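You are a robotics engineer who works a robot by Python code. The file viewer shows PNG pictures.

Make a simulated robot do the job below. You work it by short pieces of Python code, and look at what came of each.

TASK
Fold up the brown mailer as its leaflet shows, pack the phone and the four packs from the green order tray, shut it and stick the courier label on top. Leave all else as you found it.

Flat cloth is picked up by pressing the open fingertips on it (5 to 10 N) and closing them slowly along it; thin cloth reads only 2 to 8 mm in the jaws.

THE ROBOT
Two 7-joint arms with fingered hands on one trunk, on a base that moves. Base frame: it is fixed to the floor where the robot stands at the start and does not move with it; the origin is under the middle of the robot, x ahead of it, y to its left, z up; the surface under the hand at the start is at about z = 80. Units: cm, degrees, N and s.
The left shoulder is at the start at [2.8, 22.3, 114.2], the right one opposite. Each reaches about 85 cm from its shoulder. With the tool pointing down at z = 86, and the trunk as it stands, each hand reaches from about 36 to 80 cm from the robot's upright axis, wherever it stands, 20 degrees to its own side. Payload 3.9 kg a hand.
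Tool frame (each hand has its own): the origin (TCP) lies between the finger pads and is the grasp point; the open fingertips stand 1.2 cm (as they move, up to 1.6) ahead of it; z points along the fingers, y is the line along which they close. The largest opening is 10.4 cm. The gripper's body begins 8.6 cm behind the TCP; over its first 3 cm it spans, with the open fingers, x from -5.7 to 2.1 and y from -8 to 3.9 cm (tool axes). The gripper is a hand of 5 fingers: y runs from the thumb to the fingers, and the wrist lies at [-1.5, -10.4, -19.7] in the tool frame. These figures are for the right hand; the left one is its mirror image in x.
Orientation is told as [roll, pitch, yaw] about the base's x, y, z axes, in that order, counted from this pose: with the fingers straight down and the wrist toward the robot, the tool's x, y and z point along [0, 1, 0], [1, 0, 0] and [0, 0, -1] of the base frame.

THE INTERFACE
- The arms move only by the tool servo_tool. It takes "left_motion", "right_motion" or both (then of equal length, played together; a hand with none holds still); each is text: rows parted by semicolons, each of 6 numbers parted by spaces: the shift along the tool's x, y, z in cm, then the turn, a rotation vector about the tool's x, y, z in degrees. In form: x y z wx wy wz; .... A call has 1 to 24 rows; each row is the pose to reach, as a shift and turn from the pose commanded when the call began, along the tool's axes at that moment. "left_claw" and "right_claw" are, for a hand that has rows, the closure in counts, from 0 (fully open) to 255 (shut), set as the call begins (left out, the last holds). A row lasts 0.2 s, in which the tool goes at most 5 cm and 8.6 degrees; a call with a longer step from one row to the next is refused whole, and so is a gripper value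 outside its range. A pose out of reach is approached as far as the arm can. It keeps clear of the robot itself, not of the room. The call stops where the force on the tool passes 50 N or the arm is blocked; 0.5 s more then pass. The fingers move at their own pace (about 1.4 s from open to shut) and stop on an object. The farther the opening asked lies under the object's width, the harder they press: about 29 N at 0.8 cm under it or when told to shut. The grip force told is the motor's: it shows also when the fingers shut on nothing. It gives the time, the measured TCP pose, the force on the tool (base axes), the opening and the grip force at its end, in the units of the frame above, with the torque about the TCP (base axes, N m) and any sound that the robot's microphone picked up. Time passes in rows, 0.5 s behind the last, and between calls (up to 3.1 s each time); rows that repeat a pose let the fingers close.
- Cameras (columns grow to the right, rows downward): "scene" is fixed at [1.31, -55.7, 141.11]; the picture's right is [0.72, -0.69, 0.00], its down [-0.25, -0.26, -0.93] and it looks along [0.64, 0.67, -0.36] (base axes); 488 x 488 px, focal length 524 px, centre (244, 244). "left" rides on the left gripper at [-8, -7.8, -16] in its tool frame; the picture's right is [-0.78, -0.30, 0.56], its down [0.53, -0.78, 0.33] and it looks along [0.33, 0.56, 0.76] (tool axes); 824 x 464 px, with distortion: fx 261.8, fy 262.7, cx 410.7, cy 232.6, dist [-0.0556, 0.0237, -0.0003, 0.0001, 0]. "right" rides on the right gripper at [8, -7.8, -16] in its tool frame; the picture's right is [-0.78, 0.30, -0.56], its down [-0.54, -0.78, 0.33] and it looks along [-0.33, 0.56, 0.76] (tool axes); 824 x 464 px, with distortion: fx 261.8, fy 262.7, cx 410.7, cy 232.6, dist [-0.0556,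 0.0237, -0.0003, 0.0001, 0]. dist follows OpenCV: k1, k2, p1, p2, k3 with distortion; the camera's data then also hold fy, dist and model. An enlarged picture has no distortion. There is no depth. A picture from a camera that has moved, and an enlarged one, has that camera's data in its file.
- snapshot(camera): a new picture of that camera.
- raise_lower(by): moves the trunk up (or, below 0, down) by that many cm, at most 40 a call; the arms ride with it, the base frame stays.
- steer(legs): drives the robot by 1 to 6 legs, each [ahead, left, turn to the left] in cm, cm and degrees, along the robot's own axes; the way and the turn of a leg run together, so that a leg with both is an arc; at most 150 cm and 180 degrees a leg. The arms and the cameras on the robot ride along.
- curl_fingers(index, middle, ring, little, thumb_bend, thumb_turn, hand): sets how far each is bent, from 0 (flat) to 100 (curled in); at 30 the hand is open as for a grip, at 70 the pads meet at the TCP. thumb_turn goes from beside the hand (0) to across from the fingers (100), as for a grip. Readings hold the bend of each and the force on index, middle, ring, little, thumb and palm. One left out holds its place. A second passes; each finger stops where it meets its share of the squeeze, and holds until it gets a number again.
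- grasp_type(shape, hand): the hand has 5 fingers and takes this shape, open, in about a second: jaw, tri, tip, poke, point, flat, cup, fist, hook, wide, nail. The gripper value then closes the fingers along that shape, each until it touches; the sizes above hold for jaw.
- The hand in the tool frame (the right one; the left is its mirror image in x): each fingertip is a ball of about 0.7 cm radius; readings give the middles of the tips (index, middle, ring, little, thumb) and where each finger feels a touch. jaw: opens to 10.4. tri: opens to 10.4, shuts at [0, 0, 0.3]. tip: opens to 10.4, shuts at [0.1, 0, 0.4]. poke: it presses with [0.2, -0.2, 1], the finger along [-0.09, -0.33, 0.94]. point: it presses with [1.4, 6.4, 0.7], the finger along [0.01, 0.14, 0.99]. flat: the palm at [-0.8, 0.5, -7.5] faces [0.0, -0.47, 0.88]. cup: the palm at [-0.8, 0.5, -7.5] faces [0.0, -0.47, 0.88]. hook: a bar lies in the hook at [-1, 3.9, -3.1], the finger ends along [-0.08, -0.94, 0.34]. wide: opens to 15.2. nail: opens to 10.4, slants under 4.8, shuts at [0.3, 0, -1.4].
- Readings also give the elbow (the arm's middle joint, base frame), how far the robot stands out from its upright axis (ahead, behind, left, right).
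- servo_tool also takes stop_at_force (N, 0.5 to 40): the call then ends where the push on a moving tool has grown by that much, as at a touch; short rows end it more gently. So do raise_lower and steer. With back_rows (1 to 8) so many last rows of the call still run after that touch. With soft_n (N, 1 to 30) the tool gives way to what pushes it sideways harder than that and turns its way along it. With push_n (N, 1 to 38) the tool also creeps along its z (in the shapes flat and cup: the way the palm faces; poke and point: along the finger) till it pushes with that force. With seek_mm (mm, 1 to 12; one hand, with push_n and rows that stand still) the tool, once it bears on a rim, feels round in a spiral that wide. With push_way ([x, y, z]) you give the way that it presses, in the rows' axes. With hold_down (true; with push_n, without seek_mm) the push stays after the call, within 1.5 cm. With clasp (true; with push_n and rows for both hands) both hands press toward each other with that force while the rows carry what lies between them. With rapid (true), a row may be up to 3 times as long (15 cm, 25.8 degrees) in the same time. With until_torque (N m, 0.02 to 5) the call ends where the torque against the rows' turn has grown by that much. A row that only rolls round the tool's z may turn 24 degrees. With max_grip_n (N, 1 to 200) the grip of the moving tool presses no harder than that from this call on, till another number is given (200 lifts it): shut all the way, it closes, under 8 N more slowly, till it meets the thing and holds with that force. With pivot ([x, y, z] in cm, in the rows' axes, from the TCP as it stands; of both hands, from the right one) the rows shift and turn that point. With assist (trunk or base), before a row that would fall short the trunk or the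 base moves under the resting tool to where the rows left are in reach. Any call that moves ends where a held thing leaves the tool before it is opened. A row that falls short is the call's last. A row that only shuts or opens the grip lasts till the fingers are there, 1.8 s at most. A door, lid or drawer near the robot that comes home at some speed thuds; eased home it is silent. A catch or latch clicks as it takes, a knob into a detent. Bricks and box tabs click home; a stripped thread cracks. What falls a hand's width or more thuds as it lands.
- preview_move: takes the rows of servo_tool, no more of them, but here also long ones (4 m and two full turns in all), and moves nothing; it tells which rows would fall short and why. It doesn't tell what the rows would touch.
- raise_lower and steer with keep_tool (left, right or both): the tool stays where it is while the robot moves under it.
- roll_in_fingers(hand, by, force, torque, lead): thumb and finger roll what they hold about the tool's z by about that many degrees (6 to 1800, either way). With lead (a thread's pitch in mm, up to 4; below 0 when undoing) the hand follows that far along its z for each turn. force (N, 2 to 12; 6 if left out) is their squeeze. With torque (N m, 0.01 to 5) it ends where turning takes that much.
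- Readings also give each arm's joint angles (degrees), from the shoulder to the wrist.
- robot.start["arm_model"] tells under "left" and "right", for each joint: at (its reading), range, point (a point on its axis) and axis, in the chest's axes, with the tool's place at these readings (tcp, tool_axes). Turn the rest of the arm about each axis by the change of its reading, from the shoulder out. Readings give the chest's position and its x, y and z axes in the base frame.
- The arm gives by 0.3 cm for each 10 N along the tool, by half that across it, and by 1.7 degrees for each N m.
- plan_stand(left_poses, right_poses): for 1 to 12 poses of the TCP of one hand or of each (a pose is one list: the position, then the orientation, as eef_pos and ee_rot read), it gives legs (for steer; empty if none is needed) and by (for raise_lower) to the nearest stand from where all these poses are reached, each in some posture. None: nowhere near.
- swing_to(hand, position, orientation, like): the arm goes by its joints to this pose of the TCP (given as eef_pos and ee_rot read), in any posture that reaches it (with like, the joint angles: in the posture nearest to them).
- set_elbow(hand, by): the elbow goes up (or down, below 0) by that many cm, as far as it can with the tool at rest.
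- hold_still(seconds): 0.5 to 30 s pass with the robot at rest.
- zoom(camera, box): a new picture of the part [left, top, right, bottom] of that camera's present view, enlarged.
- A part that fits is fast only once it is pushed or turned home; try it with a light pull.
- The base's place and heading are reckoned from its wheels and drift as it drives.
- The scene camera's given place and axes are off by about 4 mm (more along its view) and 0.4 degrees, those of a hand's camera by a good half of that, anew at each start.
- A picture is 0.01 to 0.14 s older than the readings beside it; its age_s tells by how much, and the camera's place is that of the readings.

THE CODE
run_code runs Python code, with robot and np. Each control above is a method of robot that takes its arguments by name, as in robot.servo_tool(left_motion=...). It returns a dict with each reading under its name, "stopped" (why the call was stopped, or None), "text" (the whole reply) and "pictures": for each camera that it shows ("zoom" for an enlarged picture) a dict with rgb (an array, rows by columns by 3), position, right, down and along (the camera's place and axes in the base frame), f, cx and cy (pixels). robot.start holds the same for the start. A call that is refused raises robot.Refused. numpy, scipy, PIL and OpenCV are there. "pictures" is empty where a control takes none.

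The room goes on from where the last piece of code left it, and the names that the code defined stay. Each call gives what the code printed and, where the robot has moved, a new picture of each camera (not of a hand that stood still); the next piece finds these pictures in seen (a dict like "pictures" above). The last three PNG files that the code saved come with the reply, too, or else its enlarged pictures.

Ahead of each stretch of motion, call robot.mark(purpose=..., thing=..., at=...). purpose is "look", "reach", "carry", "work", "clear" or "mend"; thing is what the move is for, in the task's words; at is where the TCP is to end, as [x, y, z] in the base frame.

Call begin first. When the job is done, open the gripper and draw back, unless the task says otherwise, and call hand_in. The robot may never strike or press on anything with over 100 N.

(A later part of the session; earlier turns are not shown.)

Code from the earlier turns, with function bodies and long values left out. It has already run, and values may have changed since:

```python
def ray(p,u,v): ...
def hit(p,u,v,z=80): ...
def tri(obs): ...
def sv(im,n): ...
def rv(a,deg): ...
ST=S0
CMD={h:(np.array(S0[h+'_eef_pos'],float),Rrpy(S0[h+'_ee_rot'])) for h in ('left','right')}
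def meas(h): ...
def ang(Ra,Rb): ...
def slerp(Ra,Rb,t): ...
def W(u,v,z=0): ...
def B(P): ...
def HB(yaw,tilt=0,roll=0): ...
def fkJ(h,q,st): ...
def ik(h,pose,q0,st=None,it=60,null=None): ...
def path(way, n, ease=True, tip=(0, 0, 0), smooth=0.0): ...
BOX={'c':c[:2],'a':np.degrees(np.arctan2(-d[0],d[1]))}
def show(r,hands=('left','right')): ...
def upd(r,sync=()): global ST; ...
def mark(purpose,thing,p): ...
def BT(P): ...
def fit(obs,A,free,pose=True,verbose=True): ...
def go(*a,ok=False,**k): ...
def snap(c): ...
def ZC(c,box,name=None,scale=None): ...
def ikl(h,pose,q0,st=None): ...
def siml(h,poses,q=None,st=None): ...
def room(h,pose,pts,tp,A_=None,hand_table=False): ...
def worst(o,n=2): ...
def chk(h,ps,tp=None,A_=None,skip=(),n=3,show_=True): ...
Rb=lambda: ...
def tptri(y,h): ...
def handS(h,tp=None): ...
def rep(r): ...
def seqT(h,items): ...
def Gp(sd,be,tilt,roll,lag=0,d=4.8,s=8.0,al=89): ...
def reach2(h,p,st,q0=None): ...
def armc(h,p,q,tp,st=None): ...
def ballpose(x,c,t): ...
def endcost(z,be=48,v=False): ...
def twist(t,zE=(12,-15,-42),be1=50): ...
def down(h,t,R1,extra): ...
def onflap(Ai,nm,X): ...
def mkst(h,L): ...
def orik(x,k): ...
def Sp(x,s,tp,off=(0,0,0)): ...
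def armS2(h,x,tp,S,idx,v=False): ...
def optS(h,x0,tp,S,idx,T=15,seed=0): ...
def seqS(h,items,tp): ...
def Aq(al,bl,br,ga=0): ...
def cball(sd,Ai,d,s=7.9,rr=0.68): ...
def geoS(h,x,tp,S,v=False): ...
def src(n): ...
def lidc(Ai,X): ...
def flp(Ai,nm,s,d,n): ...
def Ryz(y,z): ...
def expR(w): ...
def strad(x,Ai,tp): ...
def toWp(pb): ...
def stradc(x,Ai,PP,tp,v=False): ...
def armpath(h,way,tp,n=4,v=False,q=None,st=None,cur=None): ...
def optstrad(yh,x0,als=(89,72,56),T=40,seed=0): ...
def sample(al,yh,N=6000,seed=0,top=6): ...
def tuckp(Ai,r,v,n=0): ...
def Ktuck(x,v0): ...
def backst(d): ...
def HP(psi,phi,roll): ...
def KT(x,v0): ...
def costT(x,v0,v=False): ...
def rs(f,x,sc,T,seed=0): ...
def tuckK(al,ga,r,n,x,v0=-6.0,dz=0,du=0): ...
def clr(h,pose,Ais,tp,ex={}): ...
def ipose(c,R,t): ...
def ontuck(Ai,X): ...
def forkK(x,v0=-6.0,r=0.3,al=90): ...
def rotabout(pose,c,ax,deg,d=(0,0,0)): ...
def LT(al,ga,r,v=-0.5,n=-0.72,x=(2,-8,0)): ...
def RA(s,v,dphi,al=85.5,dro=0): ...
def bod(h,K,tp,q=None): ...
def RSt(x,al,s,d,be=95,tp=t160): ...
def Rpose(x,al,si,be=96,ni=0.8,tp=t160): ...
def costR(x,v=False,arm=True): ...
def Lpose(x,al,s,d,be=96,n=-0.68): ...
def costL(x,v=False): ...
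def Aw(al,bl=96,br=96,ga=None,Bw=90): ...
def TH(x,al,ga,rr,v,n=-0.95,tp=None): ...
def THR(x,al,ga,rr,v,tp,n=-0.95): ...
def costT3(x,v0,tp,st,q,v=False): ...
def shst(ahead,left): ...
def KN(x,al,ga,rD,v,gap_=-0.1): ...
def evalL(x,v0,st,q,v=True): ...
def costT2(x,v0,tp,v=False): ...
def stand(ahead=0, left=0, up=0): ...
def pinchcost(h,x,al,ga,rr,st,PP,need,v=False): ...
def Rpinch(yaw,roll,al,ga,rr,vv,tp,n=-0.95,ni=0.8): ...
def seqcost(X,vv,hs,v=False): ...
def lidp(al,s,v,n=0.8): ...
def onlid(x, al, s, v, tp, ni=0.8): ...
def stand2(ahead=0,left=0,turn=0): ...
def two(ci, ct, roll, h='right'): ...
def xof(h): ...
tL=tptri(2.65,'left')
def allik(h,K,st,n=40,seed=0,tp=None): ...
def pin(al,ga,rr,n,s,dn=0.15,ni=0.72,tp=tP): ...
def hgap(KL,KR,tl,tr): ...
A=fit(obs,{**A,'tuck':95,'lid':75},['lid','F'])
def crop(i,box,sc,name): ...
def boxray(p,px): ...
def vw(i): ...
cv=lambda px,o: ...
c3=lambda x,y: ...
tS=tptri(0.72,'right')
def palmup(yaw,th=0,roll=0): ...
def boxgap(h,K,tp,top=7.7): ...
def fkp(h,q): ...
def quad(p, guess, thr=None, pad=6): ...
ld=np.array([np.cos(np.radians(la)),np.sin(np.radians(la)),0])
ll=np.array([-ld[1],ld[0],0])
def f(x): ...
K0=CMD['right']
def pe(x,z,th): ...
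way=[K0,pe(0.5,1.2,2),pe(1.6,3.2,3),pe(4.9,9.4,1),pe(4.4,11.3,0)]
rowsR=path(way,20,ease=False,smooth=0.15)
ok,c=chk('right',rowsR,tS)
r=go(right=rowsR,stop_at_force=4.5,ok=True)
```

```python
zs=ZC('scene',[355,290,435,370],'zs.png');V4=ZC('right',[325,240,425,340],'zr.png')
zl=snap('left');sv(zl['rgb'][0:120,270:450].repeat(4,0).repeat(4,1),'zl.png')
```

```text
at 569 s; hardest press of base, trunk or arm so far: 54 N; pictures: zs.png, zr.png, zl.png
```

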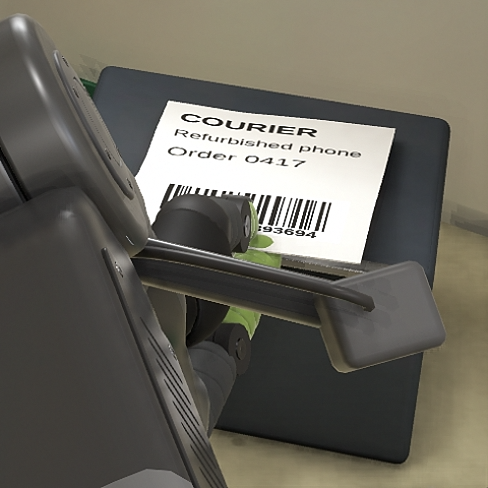

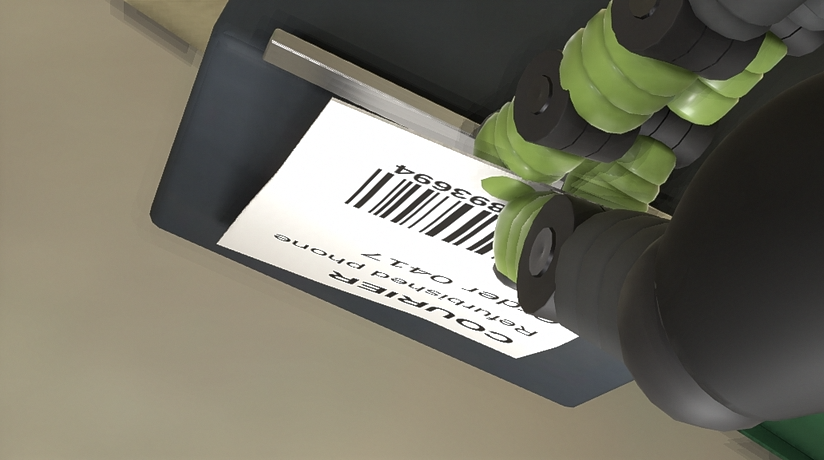

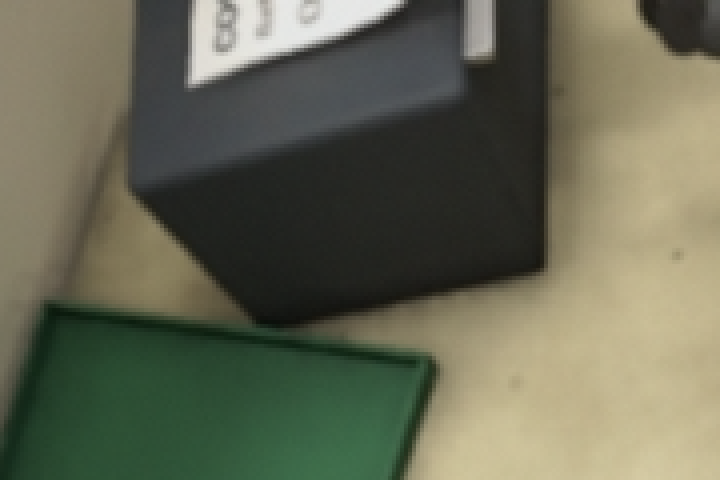

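```python
K0=CMD['right'];way=[K0,pe(0,2,0),pe(-1.2,6,0)]
rowsR=path(way,10,ease=False,smooth=0.15)
ok,c=chk('right',rowsR,tS);assert ok and c>1
mark('carry','courier label',rowsR[-1][0])
r=go(right=rowsR,stop_at_force=5,ok=True);rep(r);print(r['stopped'],r.get('heard'))
V4=ZC('right',[290,190,470,370],'zr.png');zs=ZC('scene',[345,255,455,365],'zs.png')
```

```text
chk right l [  99   13  -70   68 -134   65   41] e0.0 sw -71 el [ 43 -37  98] printer/index 2.7 btray2/indexP 3.8 module/palm 4.4
  chk right m [  99   13  -70   68 -134   65   41] e0.0 sw -71 el [ 43 -37  98] printer/index 2.7 btray2/indexP 3.8 module/palm 4.4
  [right off [-0.1  -0.04 -0.12] 0.5 deg]
t 572.0 stopped=None
 R box[29.72  8.05 14.26] rot[9.1, 87.3, -158.4] F[0.6, -0.1, 0.9] T[0.05, 0.01, 0.01] open 0.00 grip 8.1 ff[4.0, 3.7, 0.0, 0.0, 6.8, 0.1]
    q[  99   13  -70   68 -134   66   41] elbow[42.19, -37.4, 97.81]
 extra {'right_touch': [[0.92, -0.25, 0.37], [-0.82, -0.26, 0.35], None, None, [0.03, -0.39, 0.32]], "right joints allow a turn about the tool's z of": [170.0, -120.0], 'hardest press of base, trunk or arm so far': '54 N', 'stops so far': 1}
[[-0.91, 2.59, 0.4], [0.87, 2.58, 0.41], [2.53, -0.72, -5.53], [3.57, -0.83, -6.13], [0.02, -2.87, 0.29]] [[0.96, 0.18, 0.46], [-0.75, 0.21, 0.27], [-2.5, -0.43, -6.42], [-3.74, -0.44, -7.17], [0.0, -0.83, 0.2]]
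[[ 0.94 13.05 10.8 ]
 [-4.15 12.45 12.9 ]] [[30.78  8.09 14.07]
 [29.81  8.28 15.08]] None [[0.92, -0.25, 0.37], [-0.82, -0.26, 0.35], None, None, [0.03, -0.39, 0.32]]
mean F box [ 0.   0.  -1.1] [0.43 0.43 0.9 ]
None None
at 572 s; hardest press of base, trunk or arm so far: 54 N; pictures: scene, right, zr.png, zs.png
```

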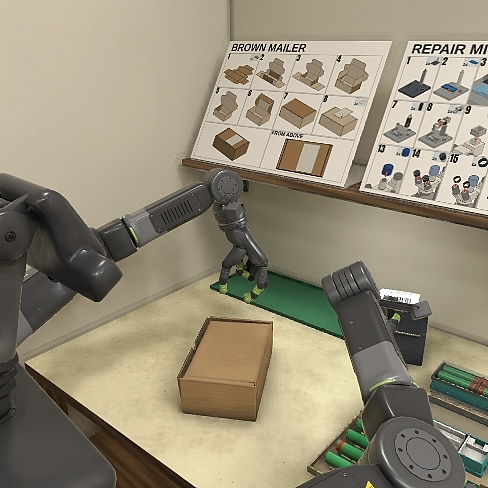

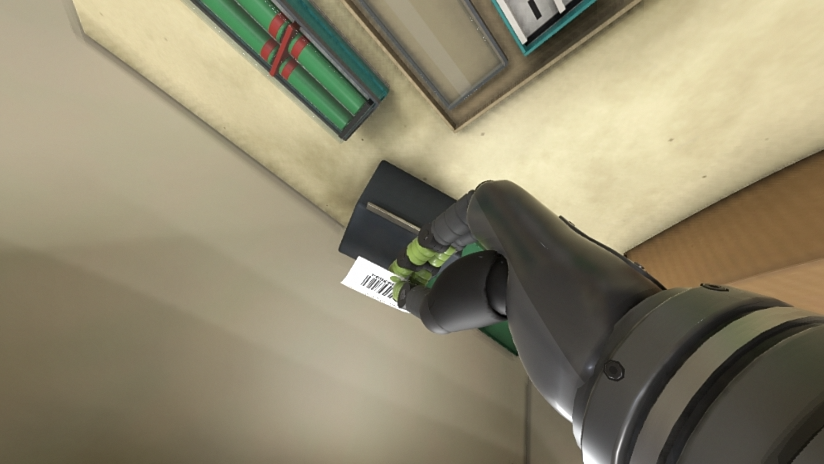

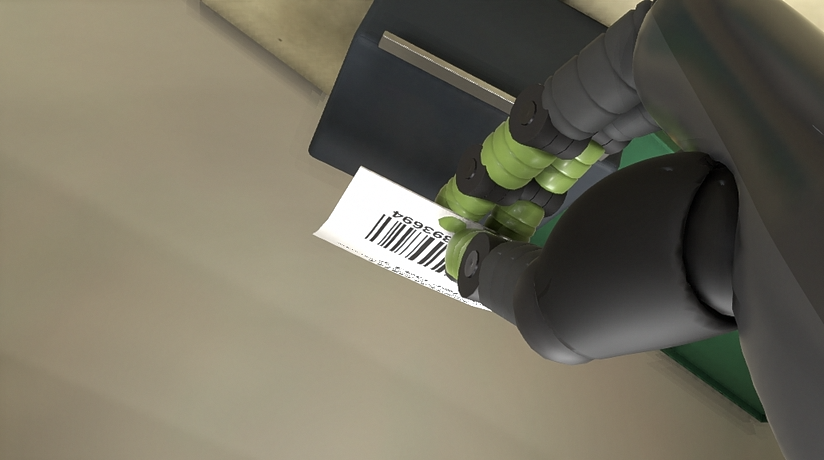

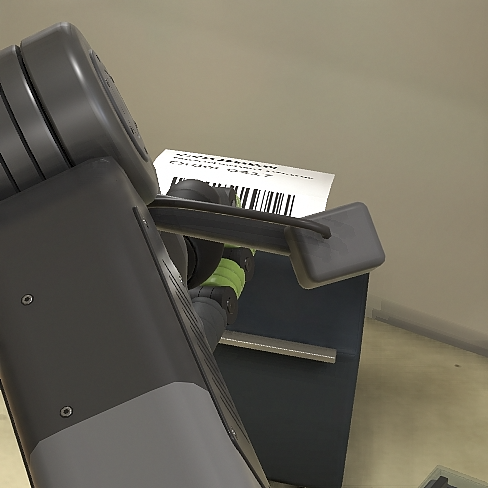

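```python
m=meas('right');TRx,e=tri([(V4,313,235),(zs,334,174)]);print(TRx.round(2),e,(m[1].T@(TRx-m[0])).round(2))
o,d=ray(zs,166,149);TLx=min((o+d*t for t in np.arange(80,130,.02)),key=lambda x:abs(np.linalg.norm(x-TRx)-7.6)+0.5*abs(x[2]-TRx[2]));print(TLx.round(2),(m[1].T@(TLx-m[0])).round(2))
BRx=hit(V4,360,166,m[0][2]+0.4);print((m[1].T@(BRx-m[0])).round(2))
d=TRx-BRx;print('right edge heading',np.degrees(np.arctan2(d[1],d[0])),'len',np.linalg.norm(d),'hand heading',np.degrees(np.arctan2(m[1][1,2],m[1][0,2])));d=TLx-TRx;print(np.degrees(np.arctan2(d[1],d[0]))-90)
```

```text
[ 91.36 -13.47  93.48] [0.0, 0.0] [2.18 0.36 9.23]
[88.25 -6.83 93.48] [-4.98  0.39  7.63]
[ 3.99 -0.38  0.21]
right edge heading 23.8210322831978 len 9.223534152930789 hand heading 12.490056131175294
25.09011888757165
at 572 s; hardest press of base, trunk or arm so far: 54 N; pictures: none, as the robot has not moved
```

```python
m=CMD['right'];Rlab=rv([0,0,1],-24.6)@m[1]   # hand's turn in the label's frame (x along the label)
pl_t=m[1].T@(-0.45*ld-0.4*ll+[0,0,0.4])          # middle of the held edge in the tool frame
def labK(u,v,z,th=0,dyaw=0,roll=0):
    R=rv([0,0,1],BOX['a']+180+dyaw)@rv([0,1,0],th)@rv([1,0,0],roll)@Rlab;return (W(u,v,z)-R@pl_t,R)
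Kh=labK(5.8,-2.3,14.2,4)
Km=((m[0]+Kh[0])/2+np.array([0,0,2.5]),slerp(m[1],Kh[1],0.5))
rowsR=path([m,Km,Kh],22,smooth=0.8)
oo=siml('right',rowsR)
for o,K in list(zip(oo,rowsR))[3::3]:
    tip=K[0]+K[1]@Rlab.T@np.array([11,0,0]);print(o[0].round().astype(int),BT(o[2][3]).round(),worst(room('right',K,o[2],tS),2),hgap(CMD['left'],K,tL,tS),B(tip).round())
Kq=labK(5.8,-2.3,10.6,10);oo2=siml('right',path([Kh,Kq],4),q=oo[-1][0]);print(oo2[-1][0].round(),worst(room('right',Kq,oo2[-1][2],tS),3),boxgap('right',Kq,tS))
ok,c=chk('right',rowsR,tS)
```

```text
[  98   18  -68   76 -124   63   29] [-14. -52.  17.] bin/elbow 3.2 holder/elbow 6.8 (np.float64(20.1), 'indexP', 'littleP') [26. 18. 15.]
[  97   22  -65   80 -112   62   13] [-15. -54.  17.] bin/elbow 1.3 counter/elbow 5.2 (np.float64(18.9), 'indexP', 'middle') [20. 16. 15.]
[ 96  23 -62  80 -98  64  -7] [-15. -55.  17.] bin/elbow 0.6 counter/elbow 4.5 (np.float64(16.6), 'indexP', 'middle') [13. 12. 16.]
[ 95  22 -60  77 -86  69 -26] [-15. -54.  16.] bin/elbow 1.4 counter/elbow 4.8 (np.float64(15.3), 'palm', 'thumb') [ 6.  8. 15.]
[ 94  18 -58  72 -78  77 -42] [-14. -52.  16.] bin/elbow 3.3 holder/elbow 5.2 (np.float64(14.2), 'indexP', 'index') [ 1.  4. 14.]
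[ 94  14 -58  67 -73  85 -54] [-13. -50.  16.] holder/elbow 5.2 bin/elbow 5.7 (np.float64(14.0), 'indexM', 'index') [-3.  0. 14.]
[ 95  10 -58  62 -70  90 -62] [-12. -48.  16.] holder/elbow 5.5 bin/elbow 7.8 (np.float64(14.2), 'index', 'index') [-6. -3. 13.]
[ 94.  10. -62.  64. -75.  89. -62.] holder/elbow 4.8 bin/elbow 7.5 table/elbow 8.1 (np.float64(-0.4), 'middleM')
  chk right l [ 95  10 -58  62 -70  90 -62] e0.0 sw -59 el [ 43 -36  96] bin/elbow 0.6 counter/elbow 4.5 holder/elbow 5.1
  chk right m [ 95  10 -58  62 -70  90 -62] e0.0 sw -59 el [ 43 -36  96] bin/elbow 0.6 counter/elbow 4.5 holder/elbow 5.1
at 572 s; hardest press of base, trunk or arm so far: 54 N; pictures: scene
```

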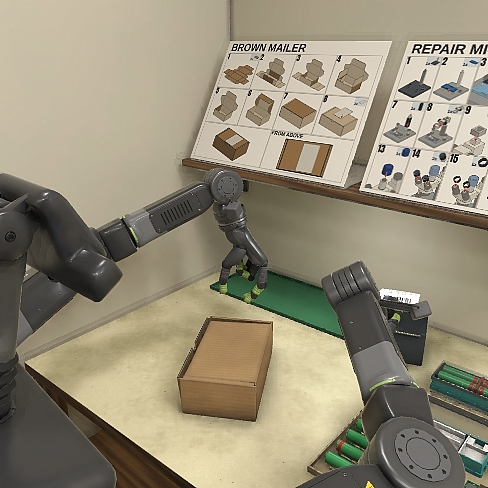

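```python
Km=((m[0]+Kh[0])/2+np.array([3.5,6.0,2.5]),slerp(m[1],Kh[1],0.5))
rowsR=path([m,Km,Kh],20,smooth=1.5)
oo=siml('right',rowsR);nL,PL,rL=handS('left',tL);XLh=CMD['left'][0]+PL@CMD['left'][1].T;mn=99
for o,K in zip(oo,rowsR):
    for pt in [(11,4,-2),(11,-4,-2),(6,4,0)]: mn=min(mn,(np.linalg.norm(XLh-(K[0]+K[1]@Rlab.T@np.array(pt,float)),axis=1)-rL).min())
print('label to left hand',mn,max(ang(p[1],q[1]) for p,q in zip([m]+rowsR,rowsR)))
ok,c=chk('right',rowsR,tS);assert ok and c>3 and mn>2.5
mark('carry','courier label',Kh[0])
r=go(right=rowsR,ok=True);rep(r);print(r['stopped'],r.get('heard'))
zr=ZC('right',[250,170,520,400],'zr.png');zs=ZC('scene',[160,280,310,430],'zs.png');zl=ZC('left',[420,60,824,380],'zl.png')
```

```text
label to left hand 0.4381249328120883 6.2964929816879796
  chk right l [ 94   9 -57  62 -72  91 -62] e0.0 sw -58 el [ 43 -35  96] bin/elbow 4.8 holder/elbow 5.1 printer/index 7.1
  chk right m [ 94   9 -57  62 -72  91 -62] e0.0 sw -58 el [ 43 -35  96] bin/elbow 4.8 holder/elbow 5.1 printer/index 7.1
Traceback (most recent call last):
  File "code481", line 7, in <module>
    ok,c=chk('right',rowsR,tS);assert ok and c>3 and mn>2.5
                                      ^^^^^^^^^^^^^^^^^^^^^
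AssertionError
at 572 s; hardest press of base, trunk or arm so far: 54 N; pictures: scene
```

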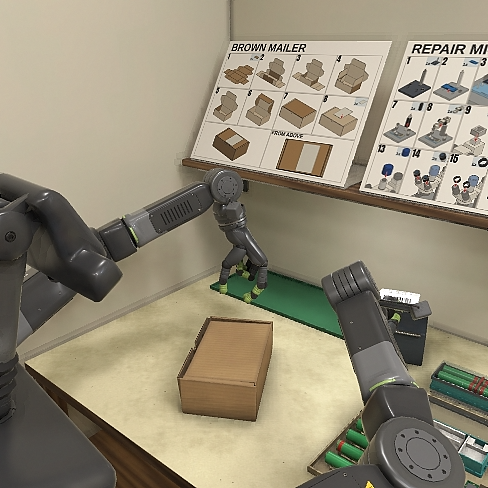

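```python
best=None
for dx,dy in [(5,0),(7,0),(5,2),(7,2),(3,2),(7,-2),(9,0)]:
    Km=((m[0]+Kh[0])/2+np.array([dx,dy,2.5]),slerp(m[1],Kh[1],0.5));rr_=path([m,Km,Kh],20,smooth=1.5);oo=siml('right',rr_);mn=99;cc=99
    for o,K in zip(oo,rr_):
        cc=min(cc,min(room('right',K,o[2],tS).values()))
        for pt in [(11,4,-2),(11,-4,-2),(6,4,0)]: mn=min(mn,(np.linalg.norm(XLh-(K[0]+K[1]@Rlab.T@np.array(pt,float)),axis=1)-rL).min())
    print(dx,dy,round(mn,1),round(cc,1))
    if best is None or min(mn,cc)>best[0]: best=(min(mn,cc),rr_)
rowsR=best[1];ok,c=chk('right',rowsR,tS);assert ok and best[0]>2.8
mark('carry','courier label',Kh[0])
r=go(right=rowsR,ok=True);rep(r);print(r['stopped'],r.get('heard'))
zr=ZC('right',[250,170,520,400],'zr.png');zs=ZC('scene',[160,280,310,430],'zs.png');zl=ZC('left',[420,60,824,380],'zl.png')
```

```text
5 0 3.4 3.0
7 0 3.1 3.8
5 2 2.4 3.8
7 2 2.1 4.5
3 2 2.7 3.0
7 -2 4.1 3.1
9 0 3.0 4.6
  chk right l [ 94   9 -56  62 -72  91 -61] e0.0 sw -57 el [ 43 -35  96] bin/elbow 3.8 holder/elbow 5.0 shelf/cam 6.7
  chk right m [ 94   9 -56  62 -72  91 -61] e0.0 sw -57 el [ 43 -35  96] bin/elbow 3.8 holder/elbow 5.0 shelf/cam 6.7
  [right off [0.12 0.03 0.04] 0.4 deg]
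t 576.3 stopped=None
 R box[ 5.42 -2.59 13.81] rot[5.8, 83.8, -60.8] F[0.0, 0.5, -0.3] T[0.01, -0.03, 0.0] open 0.00 grip 7.4 ff[3.1, 3.7, 0.0, 0.0, 6.9, 0.0]
    q[ 94   9 -56  62 -73  92 -61] elbow[42.74, -35.34, 95.67]
 extra {'right_touch': [[1.03, -0.14, 0.38], [-0.81, -0.27, 0.32], None, None, [0.0, -0.31, 0.28]], "right joints allow a turn about the tool's z of": [30.0, -110.0], 'hardest press of base, trunk or arm so far': '54 N', 'stops so far': 1}
[[-0.91, 2.59, 0.4], [0.87, 2.58, 0.41], [2.53, -0.72, -5.53], [3.57, -0.83, -6.13], [0.02, -2.87, 0.29]] [[1.01, 0.39, 0.41], [-0.78, 0.28, 0.43], [-2.5, -0.43, -6.42], [-3.74, -0.44, -7.17], [-0.01, -0.9, 0.26]]
[[ 0.93 13.06 10.78]
 [-4.16 12.45 12.88]] [[ 5.27 -1.52 13.39]
 [ 5.07 -2.53 14.68]] None [[1.03, -0.14, 0.38], [-0.81, -0.27, 0.32], None, None, [0.0, -0.31, 0.28]]
mean F box [-0.2  -0.97  0.1 ] [-0.41  0.29 -0.3 ]
None None
at 576 s; hardest press of base, trunk or arm so far: 54 N; pictures: scene, right, zr.png, zs.png, zl.png
```

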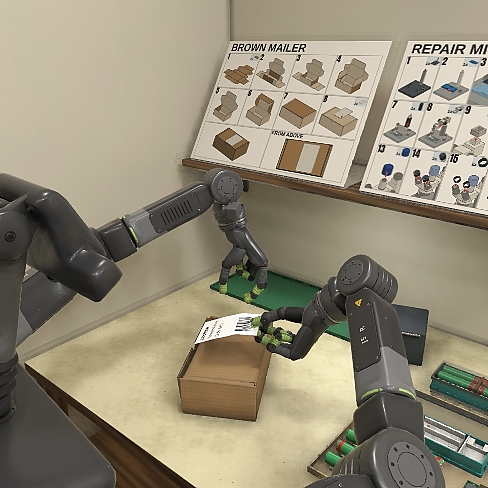

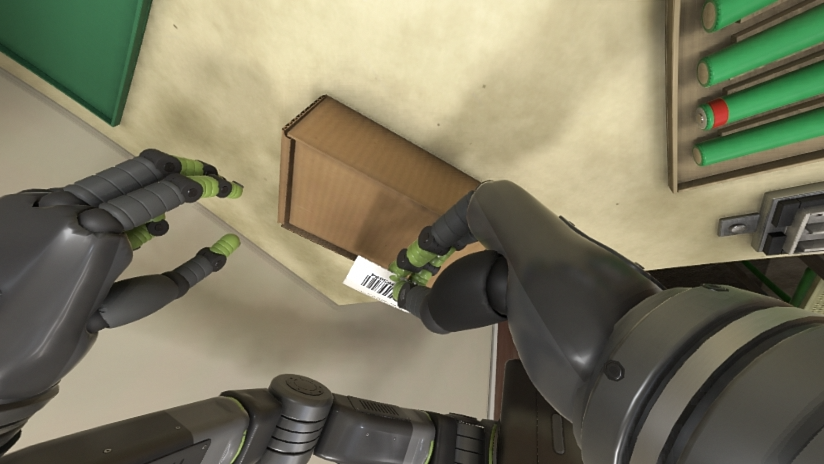

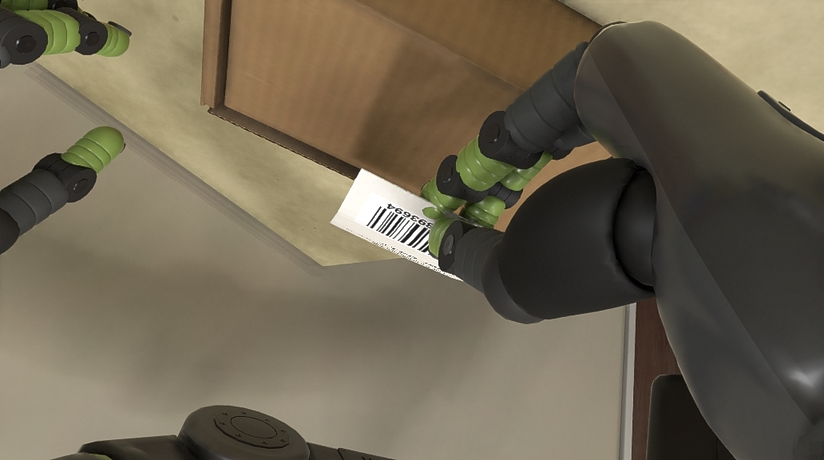

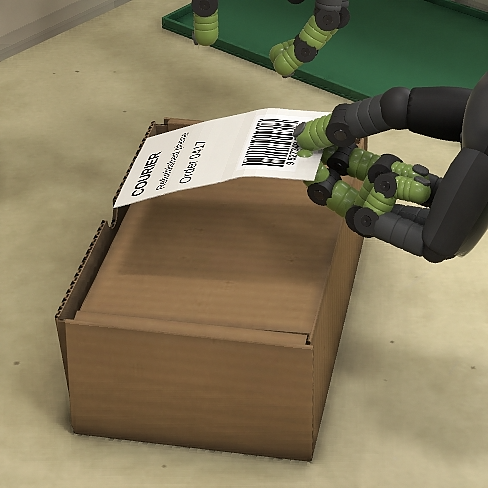

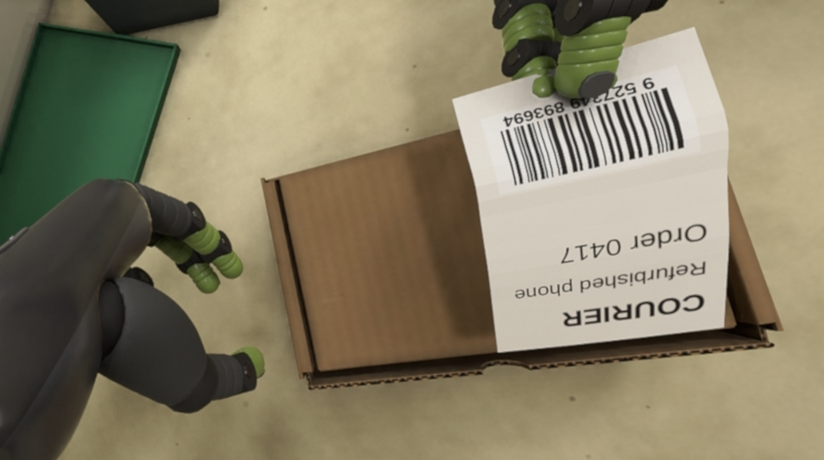

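```python
obs=[(zl,'lid',(13.55,9.72),(279,179)),(zl,'lid',(25.9,9.72),(316,371)),(zl,'SL',(6.55,17.95),(262,180)),(zl,'F',(-13.45,10.5),(308,385)),(zl,'F',(-13.45,-10.5),(773,342)),(zl,'SR',(-6.55,-17.95),(783,330)),
(zs,'SR',(-6.55,-17.95),(65,322)),(zs,'SR',(6.55,-17.95),(314,348)),(zs,'SR',(-6.55,-10.8),(73,432)),(zs,'SR',(6.55,-10.8),(311,460)),(zs,'F',(-13.45,-10.5),(58,318)),(zs,'F',(-13.45,10.5),(153,122))]
A=fit(obs,{**A,'lid':91,'tuck':87},['lid','F']);print('alpha',180-A['B']-A['lid'])
LC={}
for k,(l_,s_) in {'BL':((694,27),(314,181)),'kinkL':((728,128),(232,177)),'TL':((725,328),(113,207)),'TR':((497,352),(153,134)),'kinkR':((472,183),(268,108))}.items():
    X,e=tri([(zl,*l_),(zs,*s_)]);LC[k]=B(X);print(k,B(X).round(2),e)
X,e=tri([(zl,453,99),(zr,361,168)]);LC['BR']=B(X);print('BR',B(X).round(2),e)
X,e=tri([(zl,497,352),(zr,331,222)]);print('TR by hands',B(X).round(2),e)
for p_,q_ in [('BL','kinkL'),('kinkL','TL'),('BR','kinkR'),('kinkR','TR'),('TL','TR'),('BL','BR'),('kinkL','kinkR')]: print(p_,q_,np.linalg.norm(LC[p_]-LC[q_]).round(2))
print('lid edges seen by left cam',[B(hit(zl,*px,80+z)).round(2) for px,z in [((279,179),7.5),((316,371),7.1),((455,131),7.5),((480,358),7.1),((736,326),7.1)]])
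```

```text
box at [ 6.61 -7.3 ] turn -59.7 {'lid': np.float64(86.9), 'F': np.float64(85.5)} res [0.16 0.17 0.13 0.21 0.07 0.08 0.2  0.17 0.14 0.16 0.08 0.14]
alpha 2.455922006522144
BL [ 5.78 -6.11 14.06] [0.01, 0.01]
kinkL [ 1.75 -6.19 13.93] [0.28, 0.28]
TL [-5.13 -6.13 11.35] [0.04, 0.04]
TR [-4.93  1.58 11.5 ] [0.15, 0.15]
kinkR [ 2.07  1.56 13.83] [0.09, 0.09]
BR [ 5.73  1.36 13.91] [0.1, 0.1]
TR by hands [-5.19  1.26 11.18] [0.19, 0.19]
BL kinkL 4.03
kinkL TL 7.35
BR kinkR 3.67
kinkR TR 7.37
TL TR 7.71
BL BR 7.47
kinkL kinkR 7.75
lid edges seen by left cam [array([6.16, 9.73, 7.5 ]), array([-6.09,  9.94,  7.1 ]), array([ 6.23, -0.47,  7.5 ]), array([-6.37,  1.09,  7.1 ]), array([-6.17, -9.5 ,  7.1 ])]
at 576 s; hardest press of base, trunk or arm so far: 54 N; pictures: none, as the robot has not moved
```

```python
tL2=tptri(2.65,'left')
def Lpress(x,u,v,z=None,tp=tL2):
    z=(7.5-0.033*(6.3-u)+0.62) if z is None else z
    R=HB(*x);X=tp[:2]@(Rb().T@R).T;c=X.mean(0);c[2]=X[:,2].min();return (W(u,v,z)-Rb()@c,R),abs(X[0,2]-X[1,2])
def lcost(x,u,v,v_=False):
    K,dz=Lpress(x,u,v);Ku=(K[0]+[0,0,4],K[1]);nm,P,r_=handS('left',tL2);X=B(K[0]+P@K[1].T);hgt=min((X[i,2]-r_[i]-7.6) for i in range(len(nm)) if nm[i] not in('index','middle') and abs(X[i,0])<8.5 and abs(X[i,1])<12.5)
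    c=armpath('left',[Ku,K],tL2,v=v_)+3*dz**2+5*max(0,0.7-hgt)**2
    if v_: print('   x',np.round(x,1),'dz %.2f hgt %.1f'%(dz,hgt))
    return c
print(xof('left'))
for u,v in [(-4.6,-2.3),(-4.6,0),(4.5,-2.3)]:
    for x0 in ([20,-20,0],[70,-10,0],[70,20,0]):
        x,c=rs(lambda x:lcost(x,u,v),x0,np.array([2,1.5,1]),3);print((u,v),round(c,1));lcost(x,u,v,True)
```

```text
[ 20.19438693 -22.9811535   -7.00305519]
(-4.6, -2.3) 2.4
      q [ 115   38  -76  106   86 -111   32] e0.0 m3 lwall/elbow 4.2 chest 15.4 el [-32.  -1.  26.]
      q [ 111   39  -78  109   82 -108   33] e0.0 m7 lwall/elbow 3.6 chest 16.4 el [-33.  -0.  24.]
   x [ 20.9 -29.1  16.7] dz 0.50 hgt 0.4
(-4.6, -2.3) 2.5
      q [ 118   38  -80  110   84 -115   89] e0.0 m0 lwall/elbow 4.4 chest 13.8 el [-32.  -1.  27.]
      q [ 114   39  -82  113   80 -112   92] e0.0 m3 lwall/elbow 3.9 chest 14.8 el [-32.  -1.  25.]
   x [ 76.9 -14.1   9.6] dz 0.28 hgt 0.6
(-4.6, -2.3) 3.6
      q [ 135   22 -116   74  125 -115  133] e0.0 m0 shelf/cam 10.3 lwall/elbow 12.5 el [-25.  -5.  35.]
      q [ 132   23 -118   77  123 -110  134] e0.0 m4 lwall/elbow 12.1 shelf/cam 12.2 el [-25.  -4.  34.]
   x [143.7 -19.3  23.8] dz 0.70 hgt 0.6
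(-4.6, 0) 2.4
      q [ 115   38  -76  101   84 -111   31] e0.0 m3 lwall/elbow 4.2 chest 17.5 el [-32.  -1.  26.]
      q [ 111   40  -78  105   81 -108   33] e0.0 m7 lwall/elbow 3.5 table/elbow 16.4 el [-33.  -0.  24.]
   x [ 25.1 -29.3  16.7] dz 0.50 hgt 0.4
(-4.6, 0) 2.3
      q [ 130   29 -102   89  104 -115  137] e0.0 m0 lwall/elbow 8.9 shelf/cam 13.5 el [-28.  -3.  33.]
      q [ 127   30 -103   91  102 -111  139] e0.0 m4 lwall/elbow 8.5 shelf/cam 14.3 el [-28.  -3.  31.]
   x [136.1 -14.1   8.3] dz 0.24 hgt 0.6
(-4.6, 0) 3.8
      q [ 135   19 -119   72  119 -115  115] e0.0 m0 shelf/cam 10.2 lwall/elbow 13.7 el [-24.  -6.  36.]
      q [ 132   20 -120   75  118 -111  117] e0.0 m4 shelf/cam 12.2 lwall/elbow 13.3 el [-24.  -5.  34.]
   x [129.  -19.3  25.3] dz 0.74 hgt 0.5
(4.5, -2.3) 0.0
      q [104  36 -64  89  97 -91 -15] e0.0 m23 lwall/elbow 5.0 table/elbow 13.8 el [-31.  -0.  21.]
      q [100  38 -66  92  95 -87 -16] e0.0 m27 lwall/elbow 4.2 table/elbow 11.8 el [-32.  -0.  19.]
   x [-17.1 -11.3   0.3] dz 0.01 hgt 0.7
(4.5, -2.3) 0.0
      q [ 112   34  -74  105   76 -101   74] e0.0 m14 lwall/elbow 6.5 chest 16.0 el [-29.  -1.  25.]
      q [108  35 -77 108  72 -97  76] e0.0 m17 lwall/elbow 5.9 table/elbow 15.4 el [-30.  -1.  23.]
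   x [ 59.1 -10.2  -0.9] dz 0.05 hgt 0.8
(4.5, -2.3) 0.0
      q [110  37 -71 101  82 -94  38] e0.0 m21 lwall/elbow 5.0 table/elbow 16.3 el [-31.  -1.  24.]
      q [106  38 -73 104  78 -90  40] e0.0 m24 lwall/elbow 4.3 table/elbow 14.3 el [-32.  -0.  22.]
   x [ 28.1 -12.6   2.3] dz 0.05 hgt 0.8
at 576 s; hardest press of base, trunk or arm so far: 54 N; pictures: none, as the robot has not moved
```

```python
tH=np.array(ST['right_fingertips']);m=CMD['right']
E0=W(5.75,-2.36,13.98)   # middle of the held edge now
def labK2(u,z,dth,v=-2.36):
    Rr=rv(Rb()@np.array([0,-1,0]),dth);return (W(u,v,z)+Rr@(m[0]-E0),Rr@m[1])
def lidgap(h,K,tp,skip=()):
    nm,P,r_=handS(h,tp);X=B(K[0]+P@K[1].T);d=np.linalg.norm(np.maximum(0,np.maximum(np.array([-7.3,-11.1,-5])-X,X-np.array([6.6,11.1,7.55]))),axis=1)-r_;d=d+99*np.isin(nm,skip);return round(d.min(),2),nm[d.argmin()]
for dth in (4,8,12,16):
    tipv=Rb().T@rv(Rb()@np.array([0,-1,0]),dth)@Rb()@np.array([-10.8,0,-2.6])
    print(dth,'tip offset',tipv.round(2),[(z,lidgap('right',labK2(-5.62-tipv[0],z,dth),tH)) for z in (11.4,11,10.6)])
def lcost2(x,v_=False):
    u=np.clip(x[3],-4.8,-4.0);v=np.clip(x[4],-2.3,0.0);K,dz=Lpress(x[:3],u,v);Ku=(K[0]+[0,0,3],K[1]);nm,P,r_=handS('left',tL2);X=B(K[0]+P@K[1].T)
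    zl_=np.where((X[:,1]<2.5)&(X[:,0]>-4),7.3+(X[:,0]+4)*0.42,7.6)
    hgt=min((X[i,2]-r_[i]-zl_[i]) for i in range(len(nm)) if nm[i] not in('index','middle') and abs(X[i,0])<8.5 and abs(X[i,1])<12.5)
    q=np.array(ST['left_joint angles'],float)
    for p in path([CMD['left'],Ku,K],6,ease=False): q,e,pts=ik('left',p,q,it=12)
    o=room('left',K,pts,tL2);g_=hgap(K,Kq,tL2,tH)
    c=5*e+0.1*max(0,-q[5]-100)**2+max(0,5-min(o.values()))**2+1*dz**2+5*max(0,0.7-hgt)**2+max(0,3-g_[0])**2+1e-4*((x[:3]-[20,-23,-7])**2).sum()
    if v_: print('   x',np.round(x[:3],1),round(u,1),round(v,1),'dz %.2f hgt %.1f'%(dz,hgt),q.round(),worst(o,2),g_)
    return c
Kq=labK2(4.8,10.9,8)
for x0 in ([40,-15,10,-4.5,-1],[80,-10,5,-4.5,-1],[120,-5,5,-4.5,-1]):
    x,c=rs(lcost2,x0,np.array([2,1.5,1,.1,.2]),6);print(round(c,1));lcost2(x,True)
```

```text
4 tip offset [-10.59  -0.    -3.35] [(11.4, (np.float64(0.81), 'middleM')), (11, (np.float64(0.41), 'middleM')), (10.6, (np.float64(0.01), 'middleM'))]
8 tip offset [-10.33   0.    -4.08] [(11.4, (np.float64(0.93), 'middleM')), (11, (np.float64(0.53), 'middleM')), (10.6, (np.float64(0.13), 'middleM'))]
12 tip offset [-10.02   0.    -4.79] [(11.4, (np.float64(1.07), 'middleM')), (11, (np.float64(0.67), 'middleM')), (10.6, (np.float64(0.27), 'middleM'))]
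16 tip offset [-9.66  0.   -5.48] [(11.4, (np.float64(1.22), 'middleM')), (11, (np.float64(0.82), 'middleM')), (10.6, (np.float64(0.42), 'middleM'))]
9.8
   x [ 27.5 -19.   22.7] -4.0 -2.3 dz 0.67 hgt 0.1 [ 112.   40.  -79.  118.   74. -106.   43.] lwall/elbow 3.1 table/elbow 16.6 (np.float64(2.7), 'indexP', 'thumb')
12.1
   x [ 56.5 -17.6  12.3] -4.0 0.0 dz 0.36 hgt 0.3 [ 111.   41.  -78.  109.   77. -108.   65.] lwall/elbow 2.9 table/elbow 16.2 (np.float64(4.6), 'indexP', 'thumb')
14.4
   x [ 67.2 -23.3   4. ] -4.0 -1.4 dz 0.11 hgt 0.2 [ 109.   42.  -76.  107.   84. -107.   76.] lwall/elbow 2.2 table/elbow 15.6 (np.float64(5.0), 'indexP', 'thumb')
at 576 s; hardest press of base, trunk or arm so far: 54 N; pictures: none, as the robot has not moved
```

```python
def raise_elbow(h,K,q,dz):
    q=np.array(q,float);z0=fkJ(h,q,ST)[2][3][2]
    for i in range(200):
        P,R,pts,axs,J=fkJ(h,q,ST);n=np.linalg.svd(J)[2][-1]
        if fkJ(h,q+n*0.5,ST)[2][3][2]<pts[3][2]: n=-n
        q=ik(h,K,q+n*1.0)[0]
        if fkJ(h,q,ST)[2][3][2]>=z0+dz: break
    return q
def lrun(q,way,tp=tL2):
    out=[]
    for p in path(way,4*len(way),ease=False): q,e,pts=ikl('left',p,q);out.append((e,min(room('left',p,pts,tp).values()),q[5]))
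    return q,np.array(out),pts
for dz in (0,4,7):
    qs=raise_elbow('left',CMD['left'],ST['left_joint angles'],dz) if dz else np.array(ST['left_joint angles']);print(dz,qs.round())
    for x in [(30,-5,3),(55,-5,2),(70,-10,2),(55,3,0)]:
        K,d_=Lpress(x,-4.6,-2.0);q,o,pts=lrun(qs,[CMD['left'],(K[0]+[0,0,3],K[1]),K]);print('   ',x,q.round(),'e%.1f clear %.1f'%(o[:,0].max(),o[:,1].min()),BT(pts[3]).round(),worst(room('left',K,pts,tL2),1),hgap(K,Kq,tL2,tH),round(d_,2))
```

```text
0 [110.  30. -71.  50.  90. -98. -10.]
    (30, -5, 3) [102.  58. -69. 124.  76. -85.  41.] e0.0 clear -4.8 [-17.  29.  20.] lwall/elbow -4.8 (np.float64(4.9), 'indexP', 'thumb') 0.07
    (55, -5, 2) [106.  52. -74. 126.  70. -97.  72.] e0.0 clear -2.1 [-14.  26.  21.] lwall/elbow -2.1 (np.float64(5.2), 'indexP', 'thumb') 0.04
    (70, -10, 2) [ 116.   47.  -84.  121.   77. -100.   88.] e0.0 clear 0.1 [-13.  24.  25.] lwall/elbow 0.1 (np.float64(5.6), 'indexP', 'thumb') 0.04
    (55, 3, 0) [104.  55. -73. 133.  62. -94.  76.] e0.0 clear -3.5 [-15.  28.  20.] lwall/elbow -3.5 (np.float64(5.6), 'indexP', 'thumb') 0.02
4 [120.  31. -96.  50. 109. -89. -12.]
    (30, -5, 3) [ 128.   60. -100.  124.   82.  -71.   44.] e0.0 clear -5.4 [-19.  30.  27.] lwall/elbow -5.4 (np.float64(4.9), 'indexP', 'thumb') 0.07
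    (55, -5, 2) [ 132.   52. -104.  126.   77.  -81.   77.] e0.0 clear -2.5 [-16.  27.  30.] lwall/elbow -2.5 (np.float64(5.2), 'indexP', 'thumb') 0.04
    (70, -10, 2) [ 134.   46. -106.  121.   84.  -87.   90.] e0.0 clear -0.5 [-15.  24.  32.] lwall/elbow 0.3 (np.float64(5.6), 'indexP', 'thumb') 0.04
    (55, 3, 0) [ 131.   55. -104.  133.   67.  -79.   83.] e0.0 clear -4.0 [-17.  28.  29.] lwall/elbow -3.9 (np.float64(5.6), 'indexP', 'thumb') 0.02
7 [ 127.   30. -113.   50.  123.  -83.  -15.]
    (30, -5, 3) [ 149.   55. -124.  124.   87.  -58.   45.] e0.0 clear -4.3 [-20.  28.  33.] lwall/elbow -4.3 (np.float64(4.9), 'indexP', 'thumb') 0.07
    (55, -5, 2) [ 153.   45. -129.  126.   84.  -65.   80.] e0.0 clear -0.8 [-19.  24.  37.] lwall/elbow -0.3 (np.float64(5.2), 'indexP', 'thumb') 0.04
    (70, -10, 2) [ 153.   38. -130.  121.   93.  -69.   90.] e0.0 clear 1.4 [-18.  21.  39.] lwall/elbow 3.0 (np.float64(5.6), 'indexP', 'thumb') 0.04
    (55, 3, 0) [ 152.   49. -129.  133.   71.  -64.   89.] e0.0 clear -2.4 [-20.  26.  36.] lwall/elbow -1.9 (np.float64(5.6), 'indexP', 'thumb') 0.02
at 576 s; hardest press of base, trunk or arm so far: 54 N; pictures: none, as the robot has not moved
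```

```python
Kq=labK2(4.9,10.95,8);xP=(58,-21,10)
KP_,_=Lpress(xP,-4.1,0.2);KLh=(KP_[0]+[0,0,2.6],KP_[1]);print(B(KP_[0]+tL2@KP_[1].T)[[0,1,4]].round(2))
rowsR=path([CMD['right'],Kq],12)
rowsL=path([CMD['left'],(W(-3.2,5.5,12.0),slerp(CMD['left'][1],KLh[1],0.6)),KLh],12,smooth=0.5)
ok,c=chk('right',rowsR,tH);ok2,c2=chk('left',rowsL+[KP_],tL2)
print([hgap(a_,b_,tL2,tH)[0] for a_,b_ in zip(rowsL,rowsR)][::2],min(lidgap('left',K,tL2)[0] for K in rowsL))
nm,P,r_=handS('left',tL2)
for KL_,KR_ in list(zip(rowsL,rowsR))[5:]:
    lab=np.array([KR_[0]+KR_[1]@m[1].T@(W(u,v,np.interp(u,[-5.05,1.9,5.75],[11.4,13.9,14]))-m[0]) for u in np.linspace(-5.05,5.75,12) for v in np.linspace(-6.1,1.5,6)])
    print(round((np.linalg.norm((KL_[0]+P@KL_[1].T)[:,None]-lab[None],axis=2)-r_[:,None]).min(),1),end=' ')
```

```text
[[-3.35 -0.26  7.78]
 [-4.85  0.66  8.07]
 [-6.41 -4.19  9.94]]
  chk right l [ 94   9 -60  66 -78  90 -60] e0.0 sw -60 el [ 43 -35  95] holder/elbow 4.9 table/elbow 8.2 bin/elbow 8.2
  chk right m [ 94   9 -60  66 -78  90 -60] e0.0 sw -60 el [ 43 -35  95] holder/elbow 4.9 table/elbow 8.2 bin/elbow 8.2
  chk left l [ 121   42  -91  106   86 -100   66] e0.0 sw 93 el [ 37  33 107] lwall/elbow 2.4 shelf/wrist 6.0 table/elbow 16.1
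  chk left m [ 110   41  -77  106   80 -108   65] e0.0 sw 83 el [ 38  33 103] lwall/elbow 2.9 shelf/wrist 6.0 table/elbow 16.0
[np.float64(13.6), np.float64(12.1), np.float64(10.2), np.float64(8.4), np.float64(6.6), np.float64(5.9)] 2.11
4.1 3.4 2.5 1.2 0.8 1.3 1.4
at 576 s; hardest press of base, trunk or arm so far: 54 N; pictures: scene
```

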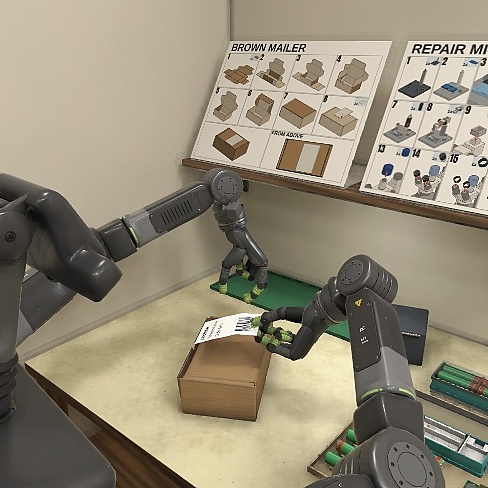

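```python
rowsR=path([CMD['right'],Kq],9);rowsR+=[Kq]*4
rowsL=path([CMD['left'],(W(-3.2,5.5,12.3),slerp(CMD['left'][1],KLh[1],0.6)),KLh],13,smooth=0.5)
ok,c=chk('right',rowsR,tH);ok2,c2=chk('left',rowsL,tL2);assert ok and ok2 and c2>2
mark('carry','courier label',Kq[0])
r=go(left=rowsL,right=rowsR,ok=True);rep(r);print(r['stopped'],r.get('heard'))
zr=ZC('right',[250,170,520,400],'zr.png');zs=ZC('scene',[170,295,290,415],'zs.png');zl=ZC('left',[330,170,660,420],'zl.png')
```

```text
chk right l [ 94   9 -60  66 -78  90 -60] e0.0 sw -60 el [ 43 -35  95] holder/elbow 4.9 table/elbow 8.2 bin/elbow 8.2
  chk right m [ 94   9 -60  66 -78  90 -60] e0.0 sw -60 el [ 43 -35  95] holder/elbow 4.9 table/elbow 8.2 bin/elbow 8.2
  chk left l [ 123   41  -89  104   88 -102   64] e0.0 sw 92 el [ 37  33 108] lwall/elbow 2.6 shelf/wrist 5.9 table/elbow 16.1
  chk left m [ 113   40  -76  104   82 -110   64] e0.0 sw 82 el [ 39  33 105] lwall/elbow 3.0 shelf/wrist 5.9 table/elbow 16.1
  [left off [-0.04 -0.05 -0.08] 0.4 deg]
  [right off [-0.05  0.07  0.06] 0.4 deg]
t 579.4 stopped=None
 L box[-5.12 -1.97 11.73] rot[10.8, 20.4, 7.2] F[0.3, 0.4, 0.2] T[0.0, 0.01, -0.03] open 3.80 grip 0.2 ff[0.0, 0.0, 0.0, 0.0, 0.0, 0.0]
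    q[ 123   41  -88  104   88 -103   65] elbow[37.08, 33.0, 108.21]
 R box[ 4.4  -2.71 10.74] rot[9.5, 75.6, -57.1] F[-0.9, 0.1, 0.2] T[0.0, 0.0, -0.02] open 0.00 grip 8.0 ff[3.1, 3.8, 0.0, 0.0, 6.9, 0.0]
    q[ 95   9 -60  66 -78  91 -59] elbow[42.59, -35.3, 95.57]
 extra {'right_touch': [[1.0, -0.24, 0.4], [-0.79, -0.32, 0.27], None, None, [-0.04, -0.35, 0.22]], "left joints allow a turn about the tool's z of": [130.0, -100.0], "right joints allow a turn about the tool's z of": [40.0, -110.0], 'hardest press of base, trunk or arm so far': '54 N', 'stops so far': 1}
[[-0.91, 2.59, 0.4], [0.87, 2.58, 0.41], [2.53, -0.72, -5.53], [3.57, -0.83, -6.13], [0.02, -2.87, 0.29]] [[1.01, 0.39, 0.41], [-0.78, 0.28, 0.43], [-2.5, -0.43, -6.42], [-3.74, -0.44, -7.17], [-0.01, -0.9, 0.26]]
[[-3.34 -0.39 10.3 ]
 [-6.51 -4.39 12.47]] [[ 4.31 -1.64 10.3 ]
 [ 3.92 -2.66 11.55]] None [[1.0, -0.24, 0.4], [-0.79, -0.32, 0.27], None, None, [-0.04, -0.35, 0.22]]
mean F box [-0.15  0.48  0.2 ] [-0.6  -0.67  0.2 ]
None None
at 579 s; hardest press of base, trunk or arm so far: 54 N; pictures: scene, right, left, zr.png, zs.png, zl.png
```

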